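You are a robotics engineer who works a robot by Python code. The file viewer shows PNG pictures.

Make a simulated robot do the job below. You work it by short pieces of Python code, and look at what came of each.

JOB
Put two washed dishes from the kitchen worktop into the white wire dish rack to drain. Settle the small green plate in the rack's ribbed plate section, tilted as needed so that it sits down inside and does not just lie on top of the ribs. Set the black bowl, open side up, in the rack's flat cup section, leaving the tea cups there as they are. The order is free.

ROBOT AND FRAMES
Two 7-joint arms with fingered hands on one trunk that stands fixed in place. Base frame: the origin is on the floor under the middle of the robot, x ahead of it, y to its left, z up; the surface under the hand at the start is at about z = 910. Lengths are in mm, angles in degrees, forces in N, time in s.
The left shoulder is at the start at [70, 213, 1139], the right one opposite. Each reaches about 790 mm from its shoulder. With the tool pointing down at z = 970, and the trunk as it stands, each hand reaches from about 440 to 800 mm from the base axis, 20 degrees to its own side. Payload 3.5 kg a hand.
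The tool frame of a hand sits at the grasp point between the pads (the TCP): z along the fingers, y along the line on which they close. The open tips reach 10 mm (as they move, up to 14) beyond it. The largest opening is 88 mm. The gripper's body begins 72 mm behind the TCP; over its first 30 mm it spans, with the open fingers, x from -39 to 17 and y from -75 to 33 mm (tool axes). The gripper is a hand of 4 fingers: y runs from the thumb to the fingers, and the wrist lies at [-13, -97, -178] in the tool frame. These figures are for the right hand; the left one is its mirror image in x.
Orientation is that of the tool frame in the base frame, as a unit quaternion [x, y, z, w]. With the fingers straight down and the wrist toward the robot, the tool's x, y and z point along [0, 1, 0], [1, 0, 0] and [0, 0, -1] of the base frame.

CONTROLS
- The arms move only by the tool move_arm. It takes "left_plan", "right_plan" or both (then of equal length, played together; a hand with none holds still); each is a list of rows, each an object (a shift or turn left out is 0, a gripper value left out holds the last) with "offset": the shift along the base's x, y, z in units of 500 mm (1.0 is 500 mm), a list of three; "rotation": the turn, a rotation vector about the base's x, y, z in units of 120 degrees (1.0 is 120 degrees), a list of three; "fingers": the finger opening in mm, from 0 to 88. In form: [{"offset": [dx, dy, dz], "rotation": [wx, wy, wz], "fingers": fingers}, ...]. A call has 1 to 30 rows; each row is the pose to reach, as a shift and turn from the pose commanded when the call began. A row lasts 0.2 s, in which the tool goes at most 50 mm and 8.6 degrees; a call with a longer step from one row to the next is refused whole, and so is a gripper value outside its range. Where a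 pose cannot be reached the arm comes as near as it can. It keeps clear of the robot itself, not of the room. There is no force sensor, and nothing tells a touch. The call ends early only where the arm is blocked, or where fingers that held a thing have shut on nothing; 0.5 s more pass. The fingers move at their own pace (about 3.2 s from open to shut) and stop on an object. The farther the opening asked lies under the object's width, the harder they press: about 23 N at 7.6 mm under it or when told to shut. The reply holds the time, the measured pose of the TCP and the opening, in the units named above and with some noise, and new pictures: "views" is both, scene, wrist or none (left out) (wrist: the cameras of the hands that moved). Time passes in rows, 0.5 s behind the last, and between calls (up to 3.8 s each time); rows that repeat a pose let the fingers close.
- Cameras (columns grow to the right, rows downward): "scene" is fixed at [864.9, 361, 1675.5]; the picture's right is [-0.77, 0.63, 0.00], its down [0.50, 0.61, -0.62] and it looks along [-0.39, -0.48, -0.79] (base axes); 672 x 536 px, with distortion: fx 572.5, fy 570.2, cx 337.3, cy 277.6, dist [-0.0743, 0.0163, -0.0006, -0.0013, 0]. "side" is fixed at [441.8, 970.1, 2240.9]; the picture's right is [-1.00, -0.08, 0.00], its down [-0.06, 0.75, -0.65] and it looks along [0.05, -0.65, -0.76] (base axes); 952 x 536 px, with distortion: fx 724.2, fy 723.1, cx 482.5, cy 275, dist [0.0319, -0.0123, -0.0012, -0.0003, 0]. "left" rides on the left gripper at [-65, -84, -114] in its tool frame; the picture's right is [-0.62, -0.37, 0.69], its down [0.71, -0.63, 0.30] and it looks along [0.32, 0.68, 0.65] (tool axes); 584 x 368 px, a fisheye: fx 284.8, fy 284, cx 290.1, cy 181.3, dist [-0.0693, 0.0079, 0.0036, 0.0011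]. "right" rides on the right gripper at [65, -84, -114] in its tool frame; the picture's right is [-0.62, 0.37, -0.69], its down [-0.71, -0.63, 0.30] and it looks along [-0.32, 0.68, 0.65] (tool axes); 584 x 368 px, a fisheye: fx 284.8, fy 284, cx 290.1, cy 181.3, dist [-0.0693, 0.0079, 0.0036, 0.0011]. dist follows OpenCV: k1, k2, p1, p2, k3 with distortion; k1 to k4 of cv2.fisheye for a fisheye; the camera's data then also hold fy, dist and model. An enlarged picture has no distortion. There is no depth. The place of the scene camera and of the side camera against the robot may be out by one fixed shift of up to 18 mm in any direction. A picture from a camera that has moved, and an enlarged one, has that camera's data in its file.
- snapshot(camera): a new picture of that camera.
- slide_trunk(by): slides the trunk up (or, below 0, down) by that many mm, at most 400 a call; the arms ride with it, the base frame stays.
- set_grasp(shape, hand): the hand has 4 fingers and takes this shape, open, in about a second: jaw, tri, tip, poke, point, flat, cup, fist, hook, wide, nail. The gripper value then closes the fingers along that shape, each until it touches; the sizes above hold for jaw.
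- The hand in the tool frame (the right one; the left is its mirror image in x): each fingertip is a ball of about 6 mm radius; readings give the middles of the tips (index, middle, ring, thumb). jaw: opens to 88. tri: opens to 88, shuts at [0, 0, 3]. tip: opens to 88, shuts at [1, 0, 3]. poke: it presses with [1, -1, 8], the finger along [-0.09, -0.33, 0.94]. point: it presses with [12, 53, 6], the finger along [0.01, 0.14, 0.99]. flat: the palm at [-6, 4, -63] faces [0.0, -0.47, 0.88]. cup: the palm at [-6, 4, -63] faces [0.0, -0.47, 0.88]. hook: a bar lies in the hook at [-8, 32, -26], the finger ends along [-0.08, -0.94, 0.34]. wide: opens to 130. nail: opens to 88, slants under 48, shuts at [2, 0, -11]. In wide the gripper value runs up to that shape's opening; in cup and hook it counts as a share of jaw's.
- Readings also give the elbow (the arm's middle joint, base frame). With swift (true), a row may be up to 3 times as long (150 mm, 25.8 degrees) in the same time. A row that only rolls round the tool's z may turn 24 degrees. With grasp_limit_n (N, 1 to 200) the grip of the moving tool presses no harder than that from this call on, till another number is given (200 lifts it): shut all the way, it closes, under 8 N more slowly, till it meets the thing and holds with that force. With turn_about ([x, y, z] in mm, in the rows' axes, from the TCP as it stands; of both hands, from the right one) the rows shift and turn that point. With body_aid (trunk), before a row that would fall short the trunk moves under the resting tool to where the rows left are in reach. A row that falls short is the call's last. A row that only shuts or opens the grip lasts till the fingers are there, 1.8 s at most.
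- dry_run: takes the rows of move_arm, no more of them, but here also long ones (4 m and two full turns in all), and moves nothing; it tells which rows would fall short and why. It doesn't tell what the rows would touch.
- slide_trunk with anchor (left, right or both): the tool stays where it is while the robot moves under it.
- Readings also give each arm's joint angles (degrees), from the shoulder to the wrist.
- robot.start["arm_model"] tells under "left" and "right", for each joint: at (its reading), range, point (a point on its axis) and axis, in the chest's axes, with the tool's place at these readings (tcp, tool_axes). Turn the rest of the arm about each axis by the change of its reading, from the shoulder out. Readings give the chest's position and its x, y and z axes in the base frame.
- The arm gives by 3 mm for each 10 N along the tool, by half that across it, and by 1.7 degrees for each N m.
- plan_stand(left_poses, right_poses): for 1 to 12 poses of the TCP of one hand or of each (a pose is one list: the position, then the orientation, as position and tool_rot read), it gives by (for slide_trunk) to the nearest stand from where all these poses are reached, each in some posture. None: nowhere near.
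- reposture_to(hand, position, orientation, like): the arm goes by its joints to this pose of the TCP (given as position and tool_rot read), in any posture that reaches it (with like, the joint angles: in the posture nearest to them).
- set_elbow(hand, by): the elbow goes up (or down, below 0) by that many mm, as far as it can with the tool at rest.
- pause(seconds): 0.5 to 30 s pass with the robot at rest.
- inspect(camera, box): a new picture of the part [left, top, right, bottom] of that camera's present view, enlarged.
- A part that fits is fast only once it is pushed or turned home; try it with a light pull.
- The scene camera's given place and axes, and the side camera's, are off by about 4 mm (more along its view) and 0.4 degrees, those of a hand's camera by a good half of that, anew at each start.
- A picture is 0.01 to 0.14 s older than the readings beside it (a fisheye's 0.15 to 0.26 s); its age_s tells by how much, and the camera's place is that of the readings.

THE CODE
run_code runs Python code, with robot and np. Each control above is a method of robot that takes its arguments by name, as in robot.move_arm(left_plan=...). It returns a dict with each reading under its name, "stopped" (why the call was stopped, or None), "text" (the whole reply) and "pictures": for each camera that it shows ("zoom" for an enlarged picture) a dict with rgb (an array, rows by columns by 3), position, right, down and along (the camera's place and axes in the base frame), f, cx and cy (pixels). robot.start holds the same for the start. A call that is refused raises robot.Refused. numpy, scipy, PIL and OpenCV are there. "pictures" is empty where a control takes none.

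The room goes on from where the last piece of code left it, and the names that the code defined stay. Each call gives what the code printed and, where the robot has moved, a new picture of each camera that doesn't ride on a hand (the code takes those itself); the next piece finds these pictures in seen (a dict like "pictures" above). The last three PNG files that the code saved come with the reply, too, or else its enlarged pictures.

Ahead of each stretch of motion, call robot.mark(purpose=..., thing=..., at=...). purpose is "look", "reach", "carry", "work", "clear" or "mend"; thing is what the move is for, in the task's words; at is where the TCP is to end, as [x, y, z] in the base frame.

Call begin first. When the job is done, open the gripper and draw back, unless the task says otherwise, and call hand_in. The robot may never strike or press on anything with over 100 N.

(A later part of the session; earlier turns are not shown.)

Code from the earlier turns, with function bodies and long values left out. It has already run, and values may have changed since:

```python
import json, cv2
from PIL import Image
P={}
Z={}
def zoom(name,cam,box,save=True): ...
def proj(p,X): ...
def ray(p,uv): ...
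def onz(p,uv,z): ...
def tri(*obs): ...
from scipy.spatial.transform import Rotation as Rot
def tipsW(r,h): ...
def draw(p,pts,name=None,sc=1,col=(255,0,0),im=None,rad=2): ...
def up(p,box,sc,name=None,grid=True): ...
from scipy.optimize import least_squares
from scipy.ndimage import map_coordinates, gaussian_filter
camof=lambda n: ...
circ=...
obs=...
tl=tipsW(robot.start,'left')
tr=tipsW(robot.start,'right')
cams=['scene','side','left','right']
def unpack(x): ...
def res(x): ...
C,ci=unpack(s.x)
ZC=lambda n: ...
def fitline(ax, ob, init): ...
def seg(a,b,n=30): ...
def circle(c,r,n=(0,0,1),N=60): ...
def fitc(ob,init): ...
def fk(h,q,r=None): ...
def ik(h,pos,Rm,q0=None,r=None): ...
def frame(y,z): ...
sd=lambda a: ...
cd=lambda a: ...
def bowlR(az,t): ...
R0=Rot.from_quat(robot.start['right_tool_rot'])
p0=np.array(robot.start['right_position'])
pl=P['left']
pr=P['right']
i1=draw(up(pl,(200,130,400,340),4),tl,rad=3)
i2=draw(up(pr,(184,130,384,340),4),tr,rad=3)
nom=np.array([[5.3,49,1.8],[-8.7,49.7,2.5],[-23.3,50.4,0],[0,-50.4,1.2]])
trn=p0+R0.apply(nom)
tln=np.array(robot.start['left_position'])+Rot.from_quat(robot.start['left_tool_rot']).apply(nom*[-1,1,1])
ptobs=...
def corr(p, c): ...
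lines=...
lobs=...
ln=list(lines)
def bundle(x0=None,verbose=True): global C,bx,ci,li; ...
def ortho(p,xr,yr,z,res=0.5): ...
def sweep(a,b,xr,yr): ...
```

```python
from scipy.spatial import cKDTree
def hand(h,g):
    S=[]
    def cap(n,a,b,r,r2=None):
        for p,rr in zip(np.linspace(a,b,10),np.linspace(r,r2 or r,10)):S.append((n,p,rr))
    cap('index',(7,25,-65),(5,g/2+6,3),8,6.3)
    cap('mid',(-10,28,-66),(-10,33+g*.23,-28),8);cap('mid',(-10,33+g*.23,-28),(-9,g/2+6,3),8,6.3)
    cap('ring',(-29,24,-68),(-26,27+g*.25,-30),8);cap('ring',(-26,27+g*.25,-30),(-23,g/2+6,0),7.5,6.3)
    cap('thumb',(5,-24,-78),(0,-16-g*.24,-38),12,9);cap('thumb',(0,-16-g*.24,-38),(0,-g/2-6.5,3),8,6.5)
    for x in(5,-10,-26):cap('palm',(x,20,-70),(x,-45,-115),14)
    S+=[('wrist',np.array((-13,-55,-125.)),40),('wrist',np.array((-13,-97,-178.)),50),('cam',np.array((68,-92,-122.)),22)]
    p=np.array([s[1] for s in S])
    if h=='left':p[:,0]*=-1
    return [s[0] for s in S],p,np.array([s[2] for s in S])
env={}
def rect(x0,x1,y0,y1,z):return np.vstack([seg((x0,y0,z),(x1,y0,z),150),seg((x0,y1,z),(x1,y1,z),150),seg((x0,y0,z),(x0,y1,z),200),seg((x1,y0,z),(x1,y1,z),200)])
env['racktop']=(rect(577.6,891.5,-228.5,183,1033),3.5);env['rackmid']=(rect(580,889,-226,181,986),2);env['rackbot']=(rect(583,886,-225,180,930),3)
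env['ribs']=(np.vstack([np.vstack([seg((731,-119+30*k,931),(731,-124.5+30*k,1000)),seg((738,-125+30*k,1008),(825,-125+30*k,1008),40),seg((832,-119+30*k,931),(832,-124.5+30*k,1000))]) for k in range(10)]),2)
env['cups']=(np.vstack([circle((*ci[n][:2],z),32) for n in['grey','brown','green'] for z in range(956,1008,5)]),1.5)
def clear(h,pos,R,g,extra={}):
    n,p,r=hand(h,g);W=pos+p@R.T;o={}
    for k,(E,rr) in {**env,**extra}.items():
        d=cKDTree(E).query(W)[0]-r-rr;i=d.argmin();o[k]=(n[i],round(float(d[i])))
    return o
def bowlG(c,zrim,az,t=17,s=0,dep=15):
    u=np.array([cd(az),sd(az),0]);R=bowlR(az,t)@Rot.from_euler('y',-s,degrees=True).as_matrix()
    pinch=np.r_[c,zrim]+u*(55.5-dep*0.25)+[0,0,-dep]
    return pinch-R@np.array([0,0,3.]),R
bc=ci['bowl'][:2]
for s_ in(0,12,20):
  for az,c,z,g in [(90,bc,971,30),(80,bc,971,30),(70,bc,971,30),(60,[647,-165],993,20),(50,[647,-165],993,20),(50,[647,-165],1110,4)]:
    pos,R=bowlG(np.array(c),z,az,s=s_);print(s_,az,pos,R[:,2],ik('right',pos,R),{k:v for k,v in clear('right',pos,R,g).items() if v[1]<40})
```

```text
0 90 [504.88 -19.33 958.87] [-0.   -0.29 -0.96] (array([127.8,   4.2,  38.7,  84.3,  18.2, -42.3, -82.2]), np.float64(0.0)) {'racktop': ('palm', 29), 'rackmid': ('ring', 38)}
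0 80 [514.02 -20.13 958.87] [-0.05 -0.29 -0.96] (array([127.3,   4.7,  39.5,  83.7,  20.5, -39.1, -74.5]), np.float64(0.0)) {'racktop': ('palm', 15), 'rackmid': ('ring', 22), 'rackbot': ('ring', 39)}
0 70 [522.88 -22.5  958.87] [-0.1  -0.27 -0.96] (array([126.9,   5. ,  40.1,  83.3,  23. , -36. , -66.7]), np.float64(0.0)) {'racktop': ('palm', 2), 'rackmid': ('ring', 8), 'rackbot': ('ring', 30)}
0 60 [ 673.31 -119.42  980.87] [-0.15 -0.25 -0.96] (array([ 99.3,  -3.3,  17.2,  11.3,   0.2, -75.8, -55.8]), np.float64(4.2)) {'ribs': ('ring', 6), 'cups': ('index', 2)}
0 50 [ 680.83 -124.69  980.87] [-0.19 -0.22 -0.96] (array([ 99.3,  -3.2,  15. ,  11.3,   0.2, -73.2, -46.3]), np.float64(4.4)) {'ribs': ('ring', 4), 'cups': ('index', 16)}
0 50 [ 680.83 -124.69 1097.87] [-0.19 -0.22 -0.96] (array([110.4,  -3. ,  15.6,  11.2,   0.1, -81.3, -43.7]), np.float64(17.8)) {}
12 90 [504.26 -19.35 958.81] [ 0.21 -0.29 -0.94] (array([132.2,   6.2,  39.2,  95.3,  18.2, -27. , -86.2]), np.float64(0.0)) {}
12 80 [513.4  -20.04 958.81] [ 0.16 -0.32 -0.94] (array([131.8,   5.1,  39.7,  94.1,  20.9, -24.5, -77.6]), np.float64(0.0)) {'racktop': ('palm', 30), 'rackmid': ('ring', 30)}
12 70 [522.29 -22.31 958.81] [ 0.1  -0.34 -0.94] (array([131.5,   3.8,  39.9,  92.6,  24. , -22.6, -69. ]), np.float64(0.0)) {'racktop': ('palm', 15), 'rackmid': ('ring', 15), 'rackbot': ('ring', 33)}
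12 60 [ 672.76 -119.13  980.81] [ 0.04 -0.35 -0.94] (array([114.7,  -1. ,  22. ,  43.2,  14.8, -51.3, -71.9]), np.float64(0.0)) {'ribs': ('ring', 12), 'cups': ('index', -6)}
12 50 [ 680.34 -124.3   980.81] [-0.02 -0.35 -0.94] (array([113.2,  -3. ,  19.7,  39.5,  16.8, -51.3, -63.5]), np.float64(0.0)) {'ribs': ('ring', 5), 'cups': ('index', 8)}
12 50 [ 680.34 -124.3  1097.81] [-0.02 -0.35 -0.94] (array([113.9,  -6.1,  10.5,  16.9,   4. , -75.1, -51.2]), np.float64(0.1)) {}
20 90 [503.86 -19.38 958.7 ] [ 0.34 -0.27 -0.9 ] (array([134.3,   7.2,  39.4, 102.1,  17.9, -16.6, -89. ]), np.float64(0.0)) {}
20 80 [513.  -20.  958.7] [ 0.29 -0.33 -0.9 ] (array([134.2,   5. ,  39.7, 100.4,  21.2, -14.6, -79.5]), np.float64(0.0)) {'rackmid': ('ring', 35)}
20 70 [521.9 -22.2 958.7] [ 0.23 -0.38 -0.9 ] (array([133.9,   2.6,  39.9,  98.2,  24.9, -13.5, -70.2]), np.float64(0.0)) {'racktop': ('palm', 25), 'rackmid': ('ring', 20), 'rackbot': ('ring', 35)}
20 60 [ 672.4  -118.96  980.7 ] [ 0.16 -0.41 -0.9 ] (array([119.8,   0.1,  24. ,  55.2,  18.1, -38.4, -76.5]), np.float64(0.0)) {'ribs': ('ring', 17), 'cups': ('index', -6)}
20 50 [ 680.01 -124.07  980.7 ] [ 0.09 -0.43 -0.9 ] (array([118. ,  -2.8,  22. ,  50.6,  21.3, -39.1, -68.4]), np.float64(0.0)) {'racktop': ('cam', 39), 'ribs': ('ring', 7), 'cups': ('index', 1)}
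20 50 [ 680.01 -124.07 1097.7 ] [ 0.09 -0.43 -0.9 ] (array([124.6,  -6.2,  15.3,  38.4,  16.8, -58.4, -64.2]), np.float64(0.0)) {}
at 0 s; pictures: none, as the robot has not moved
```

```python
from scipy.spatial.transform import Slerp
from scipy.interpolate import BSpline
cmd={h:(np.array(robot.start[h+'_position']),Rot.from_quat(robot.start[h+'_tool_rot']).as_matrix()) for h in['left','right']}
fing={'left':88,'right':88}
last=robot.start
def path(h,ways,vmax=36,wmax=7.5,nmin=2,ramp=2):
    # ways: control poses (pos,R); smooth B-spline from the commanded pose, ends at the last
    W=[cmd[h]]+[(np.array(p,float),R) for p,R in ways];n=len(W);k=min(2,n-1)
    Rr=W[0][1]
    cp=np.array([np.r_[p,Rot.from_matrix(R@Rr.T).as_rotvec()] for p,R in W])
    sp=BSpline(np.r_[[0]*k,np.linspace(0,1,n-k+1),[1]*k],cp,k);u=np.linspace(0,1,600);v=sp(u)
    rr=Rot.from_rotvec(v[:,3:])
    ds=np.maximum(np.linalg.norm(np.diff(v[:,:3],axis=0),axis=1)/vmax,np.degrees((rr[1:]*rr[:-1].inv()).magnitude())/wmax)+1e-9
    s=np.r_[0,np.cumsum(ds)];N=nmin
    while True:
        w=np.minimum(1,np.minimum(np.arange(1,N+1),np.arange(N,0,-1))/(ramp+1))
        if w.sum()>=s[-1]:break
        N+=1
    vv=sp(np.interp(np.cumsum(w)/w.sum()*s[-1],s,u))
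    return [(a[:3],Rot.from_rotvec(a[3:]).as_matrix()@Rr) for a in vv]
def rows(h,poses,f=None):
    p0,R0=cmd[h];o=[]
    for i,(p,R) in enumerate(poses):
        r={'offset':((p-p0)/500).tolist(),'rotation':(np.degrees(Rot.from_matrix(R@R0.T).as_rotvec())/120).tolist()}
        if f is not None:
            fi=f[i] if hasattr(f,'__len__') else f
            if fi is not None:r['fingers']=float(fi)
        o.append(r)
    return o
def report(h,r):
    p=np.array(r[h+'_position']);R=Rot.from_quat(r[h+'_tool_rot']).as_matrix()
    print(h,'stopped',r['stopped'],'t',r['clock'],'pos',p,'err',p-cmd[h][0],'rot err',np.degrees(Rot.from_matrix(R@cmd[h][1].T).as_rotvec()),'gap',r[h+'_finger_gap'],'\n tips',r[h+'_fingertips'],'q',r[h+'_joint angles'],'chest',r['chest position'])
def go(h,poses,f=None,**kw):
    global last
    r=robot.move_arm(**{h+'_plan':rows(h,poses,f)},**kw);cmd[h]=poses[-1];last=r
    report(h,r)
    if r['stopped']:print(r['text'])
    return r
gp,gR=bowlG(bc,971,80,s=12)
pre=gp-gR[:,2]*45
ps=path('right',[(pre+[0,-20,110],Slerp([0,1],Rot.from_matrix([cmd['right'][1],gR]))(0.8).as_matrix()),(pre,gR)])
print(len(ps),[p.round().tolist() for p,_ in ps])
print(min(min(v[1] for v in clear('right',p,R,88 if i<6 else 50).values()) for i,(p,R) in enumerate(ps)))
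print(robot.dry_run(right_plan=rows('right',ps+[(gp,gR),(gp+[0,0,120],gR),bowlG(np.array([646,-165]),1110,50,s=12),bowlG(np.array([646,-165]),993,50,s=12)]))['text'])
```

```text
14 [[498.0, -251.0, 1206.0], [498.0, -235.0, 1199.0], [499.0, -210.0, 1188.0], [500.0, -186.0, 1176.0], [501.0, -163.0, 1164.0], [502.0, -139.0, 1150.0], [503.0, -117.0, 1136.0], [504.0, -94.0, 1120.0], [504.0, -73.0, 1103.0], [505.0, -52.0, 1083.0], [506.0, -33.0, 1061.0], [506.0, -16.0, 1033.0], [506.0, -8.0, 1012.0], [506.0, -6.0, 1001.0]]
31
every row is in reach
right fingertips at the last pose, as now bent (base frame): [[705.0, -87.0, 965.0], [717.0, -95.0, 967.0], [728.0, -102.0, 972.0], [648.0, -162.0, 996.0]]
at 0 s; pictures: scene, side
```

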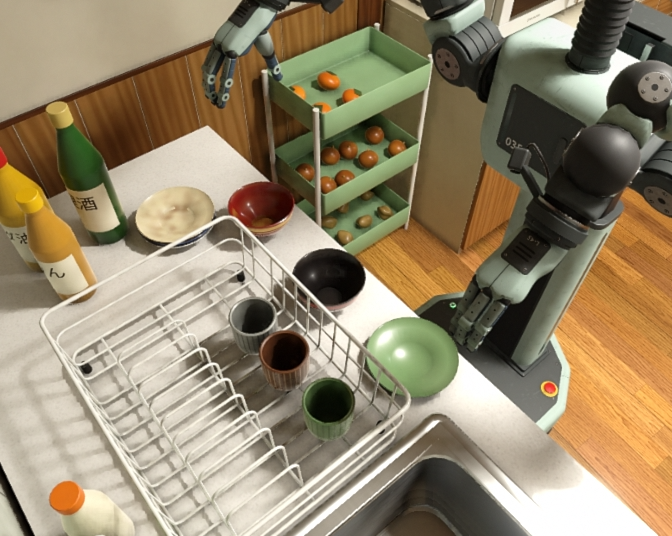

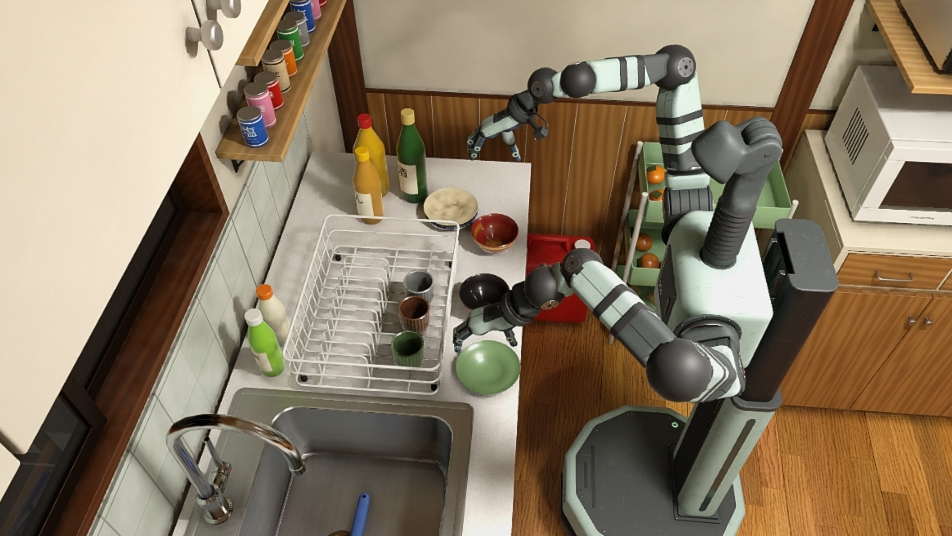

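```python
robot.mark(purpose='reach',thing='black bowl',at=gp.round().tolist())
r=go('right',ps,np.maximum(30,88-5*np.arange(1,len(ps)+1)),views='wrist')
def snap(cam,name,sc=2):
    p=robot.snapshot(camera=cam)['pictures'][cam];h,w=p['rgb'].shape[:2]
    Z[name]=up(p,(0,0,w,h),sc);return ZC(name)
p=snap('right','r_1',3)
pts=np.vstack([circle(ci[n][:3],ci[n][3]) for n in ci]+[tipsW(r,'right')])
draw(p,pts,'t1.png',rad=2)
zoom('sc_g1','scene',[250,130,430,330],False);draw(ZC('sc_g1'),tipsW(r,'right'),'t2.png');r1=r
```

```text
right stopped None t 3.9 pos [ 507.5   -5.8 1002.1] err [ 1.08 -0.06  1.2 ] rot err [ 0.17 -0.01 -0.06] gap 28.9 
 tips [[4.1, 19.8, 4.1], [-9.0, 20.8, 2.6], [-23.2, 20.4, -0.6], [-0.3, -21.0, 2.7]] q [134.4, 7.3, 48.1, 93.6, 29.9, -28.2, -78.4] chest [2.9, 1.4, 1139.8]
sc_g1 (538, 672, 3) {'position': array([ 864.9,  361. , 1675.5]), 'right': array([-0.77,  0.63,  0.  ]), 'down': array([ 0.5 ,  0.61, -0.62]), 'along': array([-0.39, -0.48, -0.79]), 'f': 1523.8, 'cx': 328.3, 'cy': 397.1, 'age_s': 0.086}
at 4 s; pictures: scene, side, t1.png, t2.png
```

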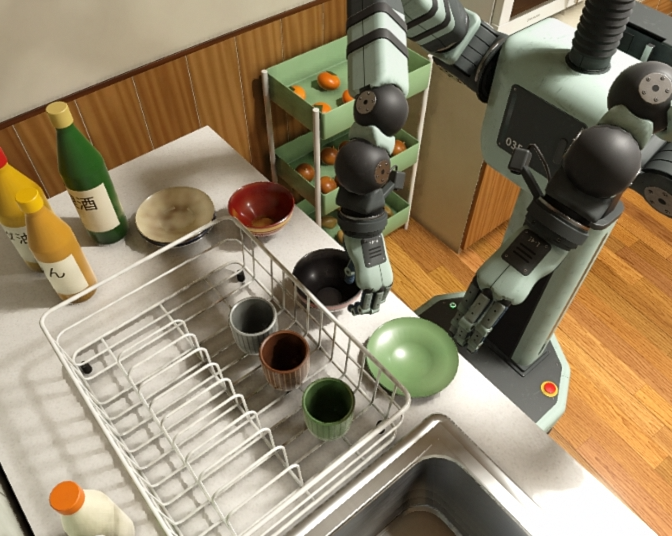

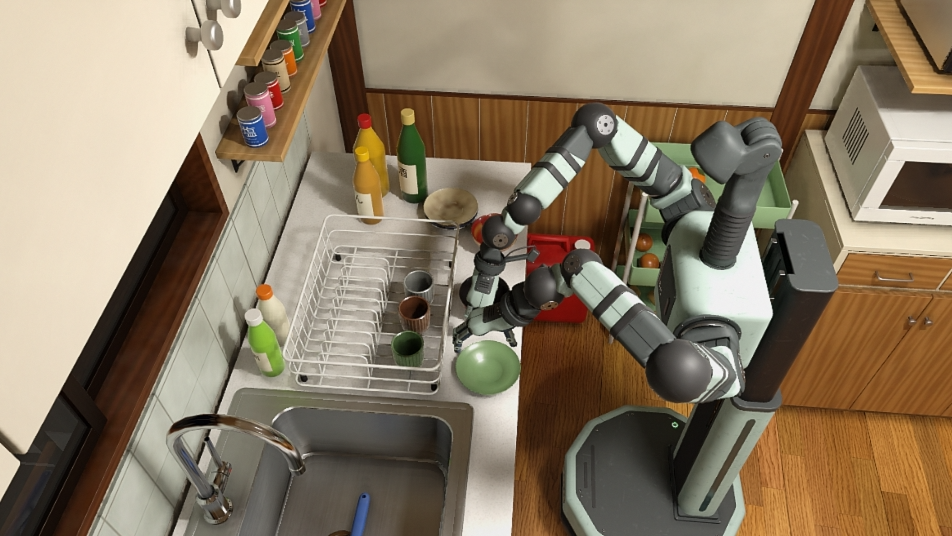

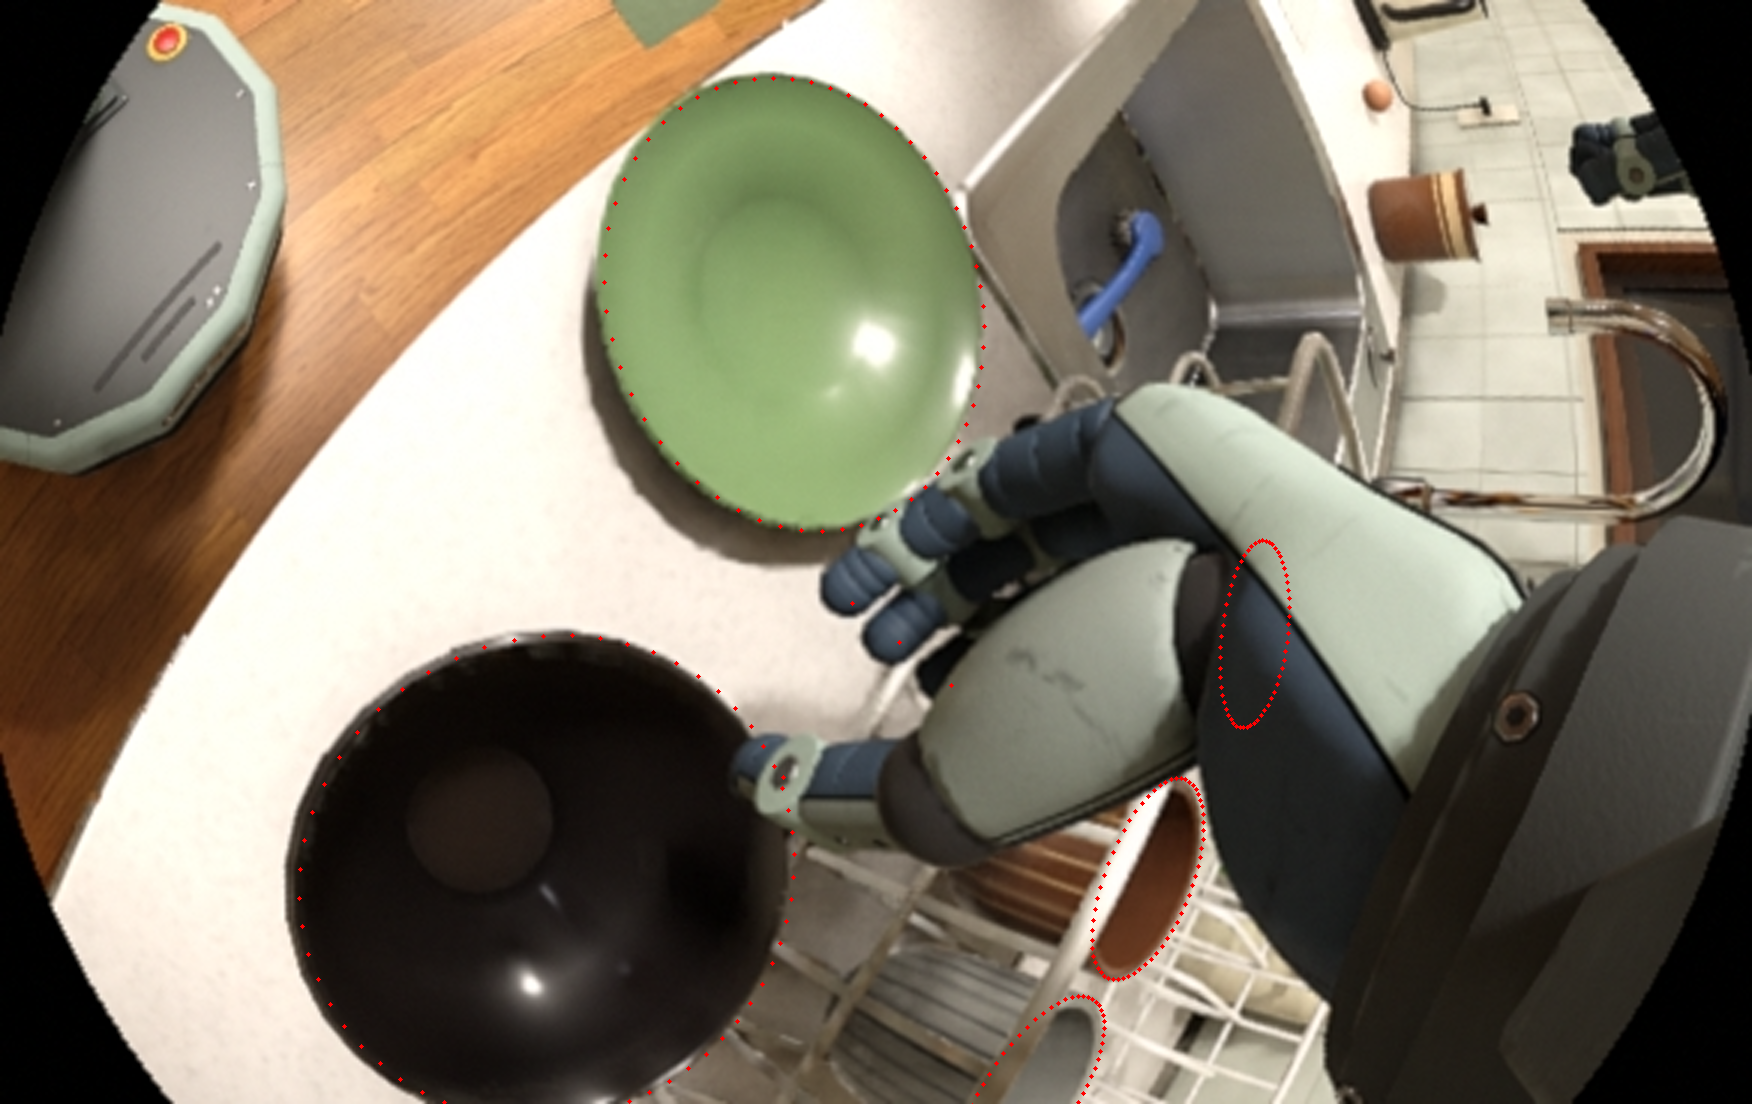

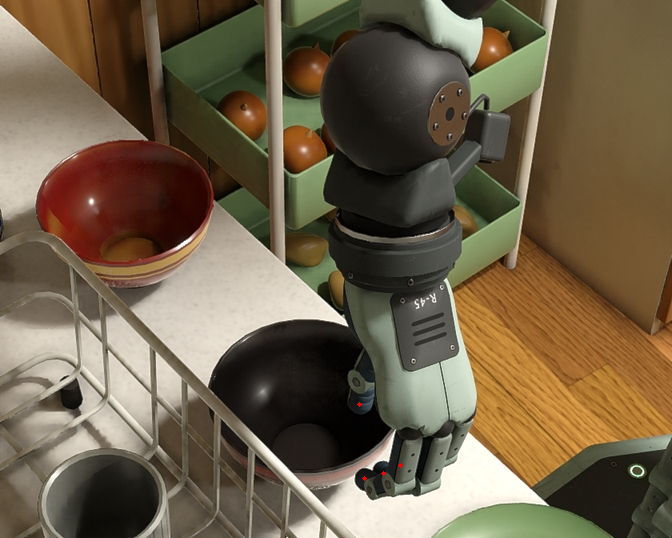

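```python
def edgepts(p,c,r,n=(0,0,1),N=48,w=10,minc=12):
    X=circle(c,r,n,N);uv=proj(p,X);t=np.roll(uv,-1,0)-np.roll(uv,1,0);nn=np.c_[t[:,1],-t[:,0]];nn/=np.linalg.norm(nn,axis=1)[:,None]
    im=gaussian_filter(p['rgb'].astype(float),(1,1,0));o=[];s=np.arange(-w,w+.01,.25);H,W=im.shape[:2]
    for u,d in zip(uv,nn):
        if not(w<u[0]<W-w and w<u[1]<H-w):continue
        q=u+np.outer(s,d);v=np.array([map_coordinates(im[...,k],[q[:,1],q[:,0]],order=1) for k in range(3)])
        g=gaussian_filter(np.linalg.norm(np.gradient(v,axis=1),axis=0)*4,3);i=g.argmax()
        if g[i]>minc and 2<i<len(s)-3:o.append(q[i])
    return np.array(o)
e1=edgepts(ZC('r_1'),ci['plate'][:3],ci['plate'][3],N=24,w=12);e2=edgepts(ZC('r_1'),ci['bowl'][:3]+[-1,-1,0],ci['bowl'][3],N=20,w=14)
obs+=[('plate','r_1',e1),('bowl','r_1',e2)]
lobs+=[('edge','r_1',[(60,890),(265,520),(500,252),(760,43)])]
tw=tipsW(r1,'right');ptobs+=[('r_1',(848,590),tw[0]),('r_1',(890,636),tw[1]),('r_1',(762,770),tw[3])]
bundle(verbose=False)
zoom('sc_g2','scene',[335,250,405,325]);zoom('l_g2','left',[470,0,584,120]);zoom('sd_g2','side',[455,265,525,325]);
```

```text
[-6.08 -5.77 -2.5 ]
{'scene': array([ 3.63, -5.94,  6.52,  0.14,  0.82, -0.11]), 'side': array([ 5.28, -2.71,  7.78, -0.11,  0.38,  0.01]), 'left': array([-1.43, -0.25,  0.13,  0.05,  0.25, -0.02]), 'right': array([ 0.24,  3.3 ,  0.62, -0.16, -0.13,  0.03])}
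{'plate': array([483.9 ,  99.18, 930.63,  69.6 ]), 'bowl': array([504.43, -72.8 , 970.51,  57.26]), 'grey': array([ 650.95,  -63.55, 1006.4 ,   33.22]), 'brown': array([ 651.03,   11.33, 1006.62,   33.54]), 'green': array([ 651.37,  105.76, 1007.86,   32.88])}
{'edge': array([413.16, 901.78]), 'tymin': array([-229.21, 1032.57]), 'txmin': array([ 577.37, 1032.51]), 'txmax': array([ 890.97, 1032.44]), 'tymax': array([ 182.68, 1032.42]), 'mymin': array([-221.44,  991.02]), 'rib0': array([-123.39, 1007.97]), 'rib9': array([ 144.38, 1007.98]), 'long3': array([646.33, 928.27]), 'long2': array([730.67, 928.25]), 'f169': array([-171.33,  929.63]), 'f199': array([-200.86,  929.61]), 'f119': array([-120.06,  929.68])}
[-0.55 -0.1 ]
1.3028018888238433
sc_g2 (538, 672, 3) {'position': array([ 864.9,  361. , 1675.5]), 'right': array([-0.77,  0.63,  0.  ]), 'down': array([ 0.5 ,  0.61, -0.62]), 'along': array([-0.39, -0.48, -0.79]), 'f': 4077.5, 'cx': 102.6, 'cy': 197.7, 'age_s': 0.086}
l_g2 (584, 584, 3) {'position': array([ 399.9,  121.9, 1258. ]), 'right': array([-0.37, -0.62, -0.69]), 'down': array([-0.63,  0.71, -0.3 ]), 'along': array([ 0.68,  0.32, -0.66]), 'f': 310.9, 'cx': -82.9, 'cy': 666.6, 'age_s': 0.205}
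sd_g2 (537, 952, 3) {'position': array([ 441.8,  970.1, 2240.9]), 'right': array([-1.  , -0.08,  0.  ]), 'down': array([-0.06,  0.75, -0.65]), 'along': array([ 0.05, -0.65, -0.76]), 'f': 6464.0, 'cx': 408.9, 'cy': 89.5, 'age_s': 0.125}
at 4 s; pictures: sc_g2.png, l_g2.png, sd_g2.png
```

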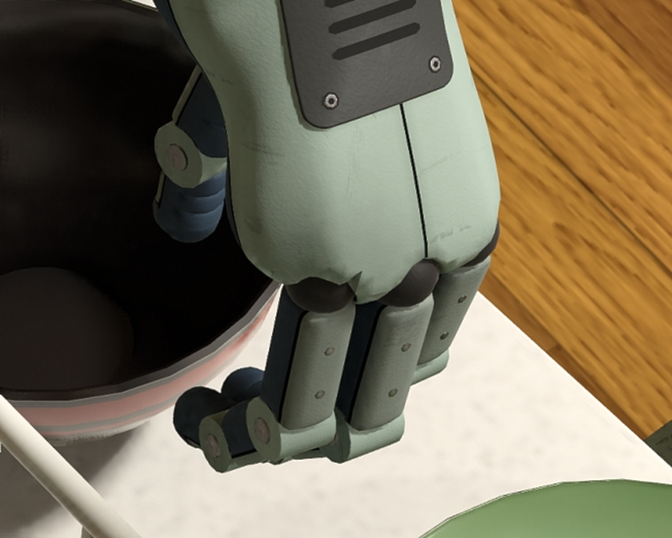

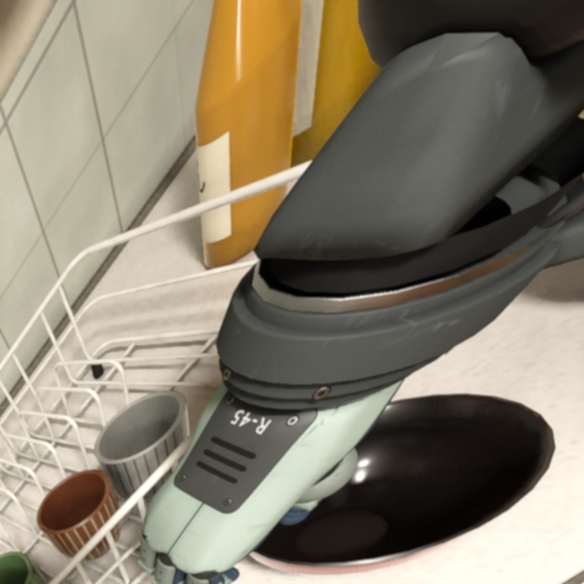

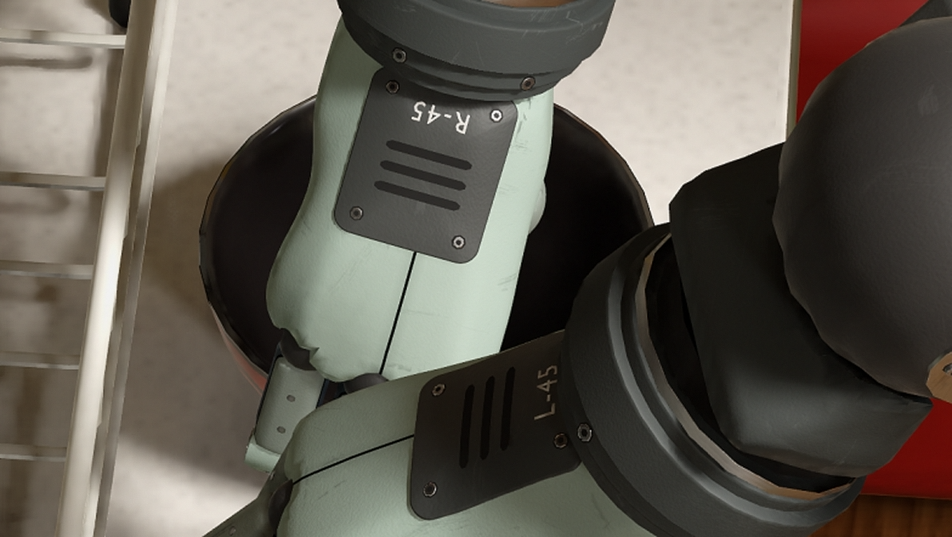

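```python
def pose(r,h):return np.array(r[h+'_position']),Rot.from_quat(r[h+'_tool_rot']).as_matrix()
def intool(p,uv,r,h,x):
    pos,R=pose(r,h);o=R.T@(p['position']-pos);d=R.T@ray(p,uv)[0];return o+d*(x-o[0])/d[0]
for n,im,uv,x in [('iPIP','r_1',(965,460),11.5),('iDIP','r_1',(880,523),10),('tIP','r_1',(787,770),7),('tMCP','r_1',(935,805),0),('rPIP','sc_g2',(262,431),-32),('rDIP','sc_g2',(215,441),-30),('mPIP','sc_g2',(338,440),-16),('tIP','sc_g2',(178,157),-7)]:
    print(n,intool(ZC(im),uv,r1,'right',x))
bc=ci['bowl'][:2].copy()
gp,gR=bowlG(bc,970.5,80,s=12,dep=16)
gp=gp+gR[:,0]*1.5-np.array([0.7,0,0.8])
ps=path('right',[(gp,gR)],vmax=18,ramp=1)
n=len(ps);ps=ps+[ps[-1]]*2
r=go('right',ps,[30]*(n-2)+[26,21]+[0,0],views='wrist');r2=r
p=snap('right','r_2',2)
draw(p,np.vstack([circle(ci['bowl'][:3],ci['bowl'][3]),tipsW(r,'right')]),'t1.png',rad=2)
zoom('sc_g3','scene',[275,220,405,325],False);draw(ZC('sc_g3'),np.vstack([circle(ci['bowl'][:3],ci['bowl'][3]),tipsW(r,'right')]),'t2.png');
```

```text
iPIP [ 11.5   40.84 -23.59]
iDIP [10.   33.87 -2.65]
tIP [  7.   -27.73 -12.51]
tMCP [  0.   -32.12 -38.66]
rPIP [-32.    36.68 -33.94]
rDIP [-30.    29.7  -13.33]
mPIP [-16.    43.24 -30.8 ]
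tIP [ -7.   -27.46 -17.07]
right stopped None t 7.1 pos [511.1 -22.8 958.1] err [ 0.36 -1.84  1.89] rot err [0.16 0.01 0.05] gap 0.0 
 tips [[5.4, 5.3, 3.8], [-10.5, 4.3, 1.5], [-23.6, 0.7, 1.3], [1.5, -4.4, 2.5]] q [130.0, 8.5, 44.7, 95.6, 27.1, -22.5, -80.5] chest [3.0, 1.3, 1139.8]
sc_g3 (538, 672, 3) {'position': array([ 864.9,  361. , 1675.5]), 'right': array([-0.77,  0.63,  0.  ]), 'down': array([ 0.5 ,  0.61, -0.62]), 'along': array([-0.39, -0.48, -0.79]), 'f': 2912.5, 'cx': 322.0, 'cy': 294.8, 'age_s': 0.099}
at 7 s; pictures: scene, side, t1.png, t2.png
```

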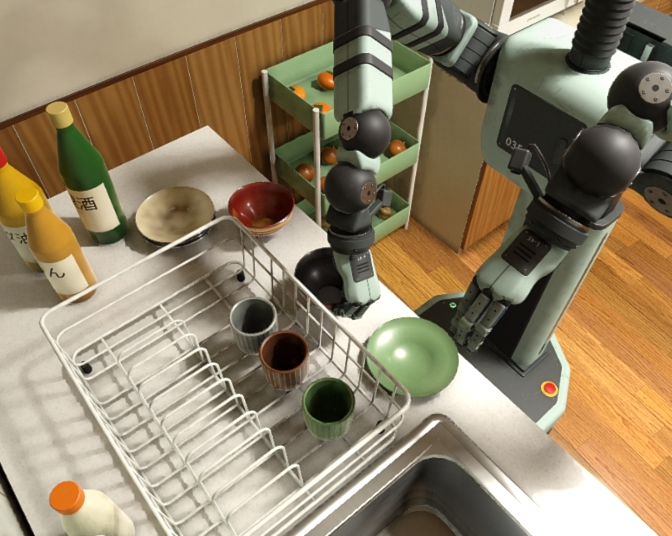

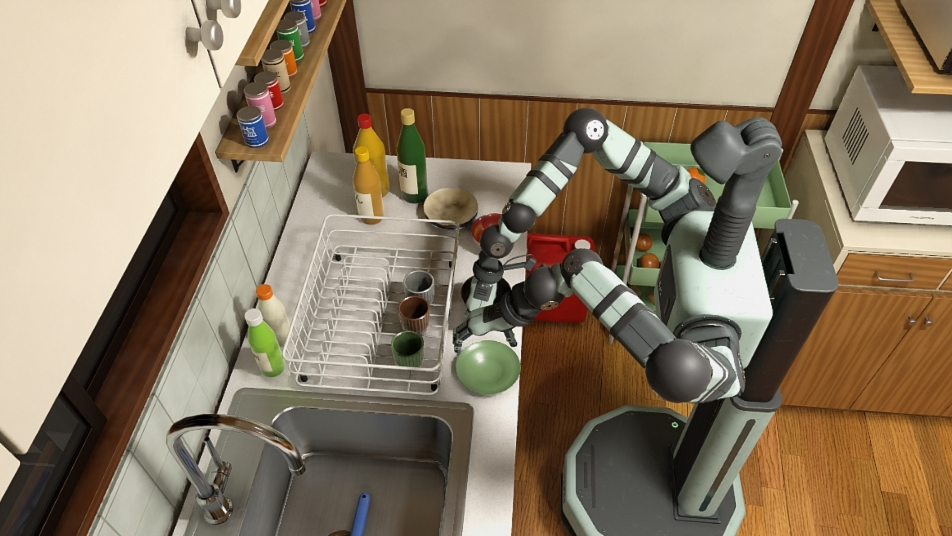

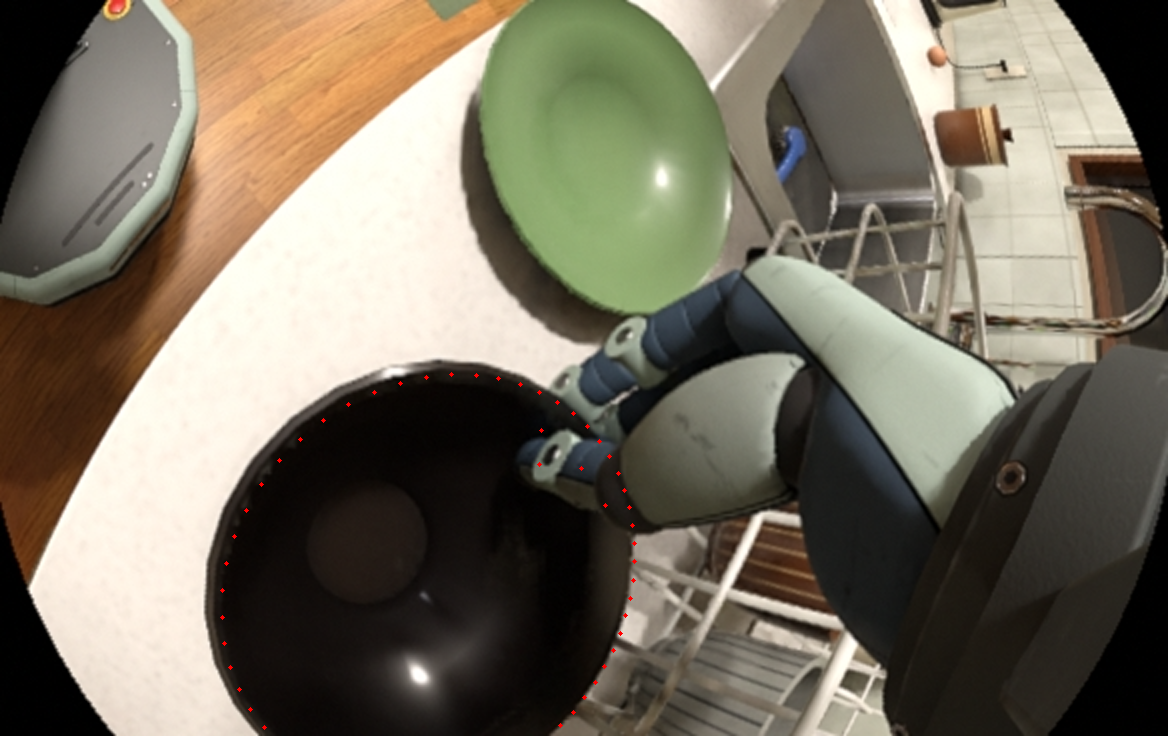

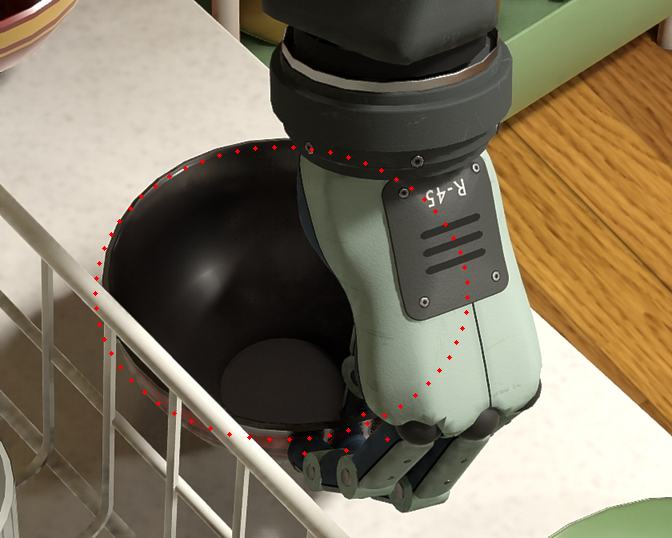

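```python
robot.mark(purpose='carry',thing='black bowl',at=[678,-126,980])
p_,R_=cmd['right']
r=go('right',[(p_+[-0.06*d,0,d],R_) for d in(4,12,24,34)],views='wrist');r3=r
p=snap('right','r_3',2)
sh=pose(r3,'right')[0]-pose(r2,'right')[0]
pts=np.vstack([circle(ci['bowl'][:3]+sh+[-3,-1,0],ci['bowl'][3]),tipsW(r,'right')])
draw(p,pts,'t1.png',rad=2)
zoom('sc_g4','scene',[275,210,405,315],False);draw(ZC('sc_g4'),pts,'t2.png');
draw(snap('left','l_3',2),pts,'t3.png');
```

```text
right stopped None t 8.3 pos [508.6 -21.2 991.2] err [-0.1  -0.24  0.99] rot err [ 0.17 -0.01 -0.06] gap 0.0 
 tips [[4.2, 7.3, 4.2], [-10.5, 4.3, 1.5], [-22.6, -0.1, -0.1], [1.5, -4.4, 2.5]] q [133.5, 9.5, 47.1, 95.1, 29.8, -26.7, -80.4] chest [3.5, 0.6, 1138.7]
sc_g4 (538, 672, 3) {'position': array([ 864.9,  361. , 1675.5]), 'right': array([-0.77,  0.63,  0.  ]), 'down': array([ 0.5 ,  0.61, -0.62]), 'along': array([-0.39, -0.48, -0.79]), 'f': 2912.5, 'cx': 322.0, 'cy': 346.0, 'age_s': 0.094}
at 8 s; pictures: scene, side, t1.png, t2.png, t3.png
```

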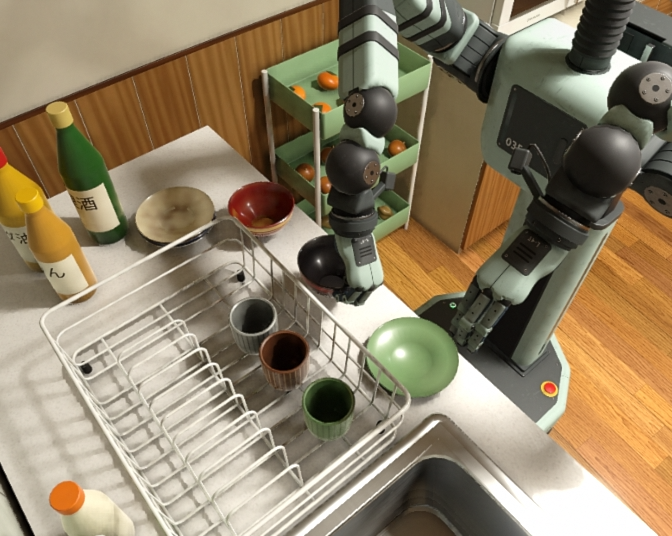

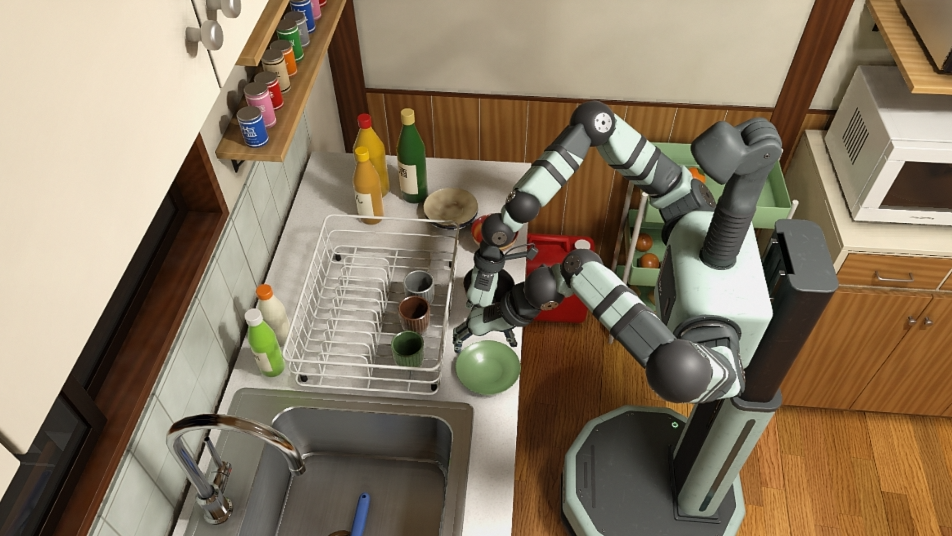

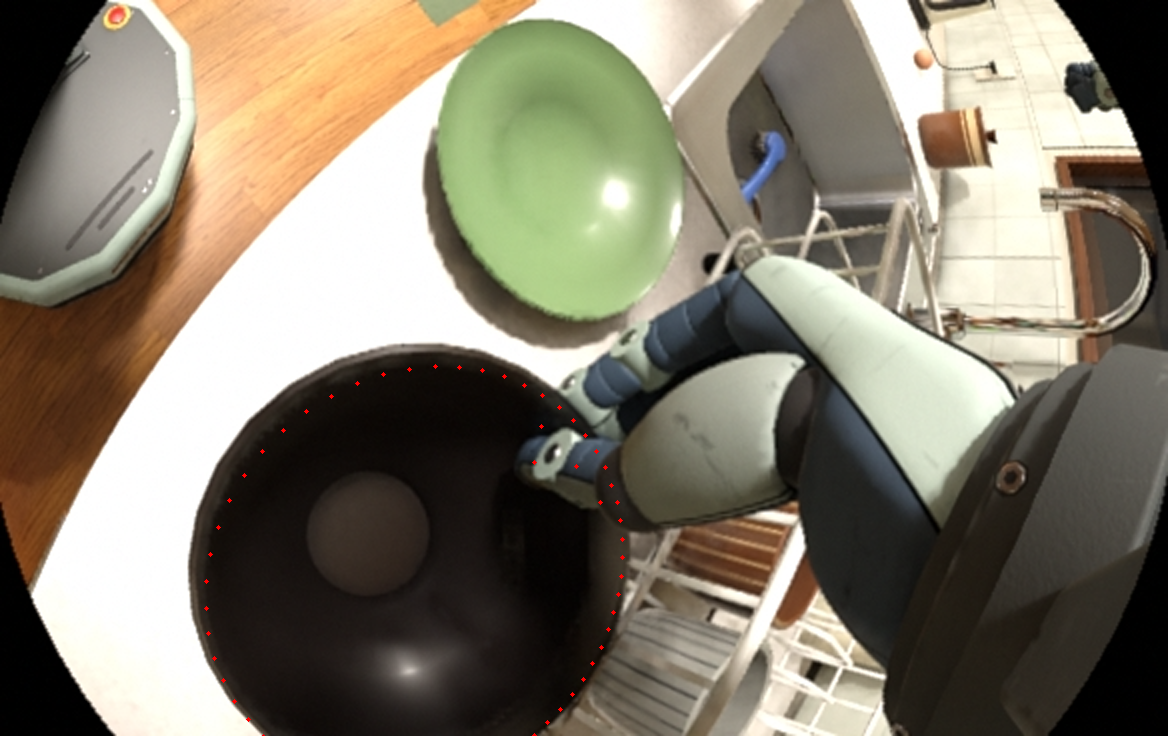

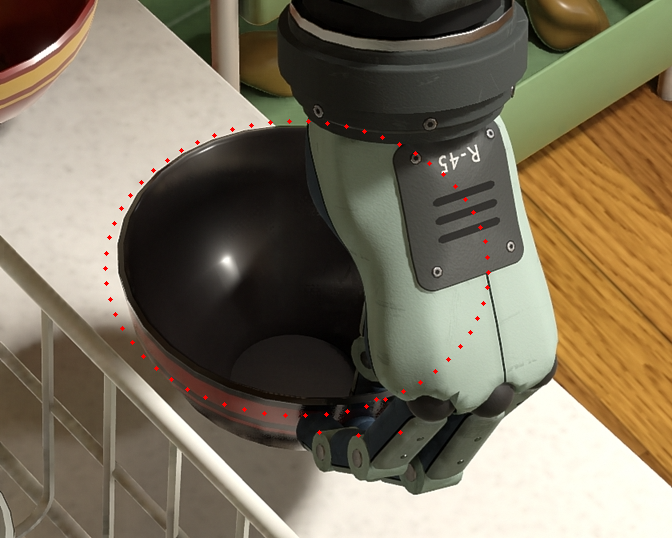

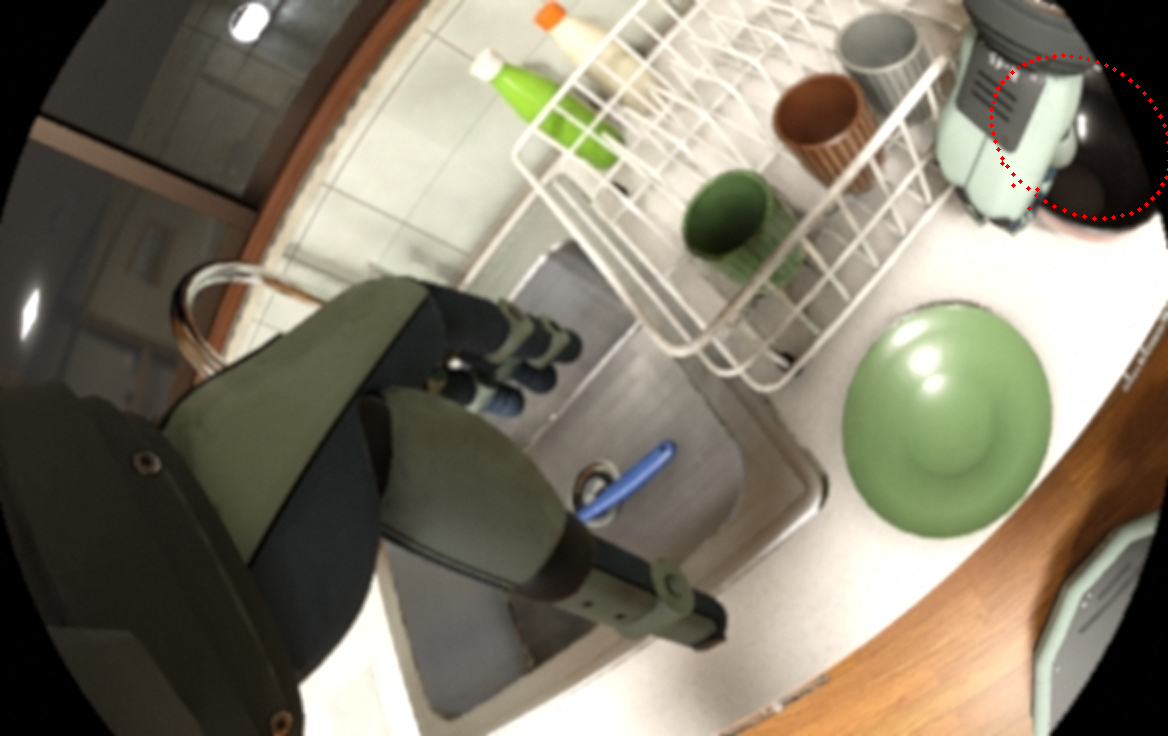

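```python
def fitpose(ob,c0,n0):
    # ob: (picture, points, radius, offset along the axis)
    n0=np.array(n0,float);n0/=np.linalg.norm(n0);a=np.cross(n0,[0.3,0.5,0.81]);a/=np.linalg.norm(a);b=np.cross(n0,a)
    def N(v):
        n=n0+v[3]*a+v[4]*b;return n/np.linalg.norm(n)
    def f(v):
        o=[];n=N(v)
        for p,uv,rad,off in ob:
            X=circle(v[:3]+n*off,rad,n,240);U=proj(p,X);uv=np.array(uv,float);i=cKDTree(U).query(uv)[1]
            t=U[(i+1)%240]-U[i-1];t/=np.linalg.norm(t,axis=1)[:,None];d=uv-U[i]
            o+=list((t[:,0]*d[:,1]-t[:,1]*d[:,0])*np.linalg.norm(X[i]-p['position'],axis=1)/p['f'])
        return o
    s=least_squares(f,np.r_[c0,0,0],loss='soft_l1',f_scale=.5,x_scale=[1,1,1,.02,.02],diff_step=None);return s.x[:3],N(s.x),np.std(s.fun)
ob=[(ZC('r_3'),[(190,580),(215,465),(300,380),(420,343),(520,366),(240,714),(627,590),(580,705)],57.3,0),
(ZC('r_3'),[(306,535),(325,488),(368,471),(412,488),(430,532),(412,578),(368,596),(325,579)],20.8,-57.2),
(ZC('sc_g4'),[(118,250),(140,190),(200,143),(280,125),(135,318),(200,378),(290,405)],57.3,0)]
c,n,e=fitpose(ob,ci['bowl'][:3]+sh,(0,0,1));print(c,n,np.degrees(np.arcsin(n[:2])),e)
print(fitpose(ob[:2],c,n))
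pp,RR=pose(r3,'right');cT=RR.T@(c-pp);nT=RR.T@n;print(cT,nT)
for nme,im,uv,x in [('iPIP','r_3',(629,341),11.5),('iDIP','r_3',(570,382),10),('tIP','r_3',(552,453),8),('tMCP','r_3',(622,490),0),('rPIP','sc_g4',(358,456),-32),('rDIP','sc_g4',(321,450),-30),('mPIP','sc_g4',(412,473),-17)]:
    print(nme,intool(ZC(im),uv,r3,'right',x))
```

```text
[ 495.07  -69.78 1004.82] [-0.08  0.    1.  ] [-4.72  0.18] 0.49785367691433147
(array([ 493.61,  -70.32, 1006.23]), array([-0.1 , -0.01,  1.  ]), np.float64(0.3859519391526703))
[  5.04 -51.99   0.47] [-0.12 -0.3  -0.95]
iPIP [ 11.5   19.99 -29.53]
iDIP [10.   14.42 -9.27]
tIP [  8.   -11.88 -15.96]
tMCP [  0.   -20.7  -35.66]
rPIP [-32.    19.29 -28.93]
rDIP [-30.     7.92  -9.15]
mPIP [-17.    28.43 -24.98]
at 8 s; pictures: none, as the robot has not moved
```

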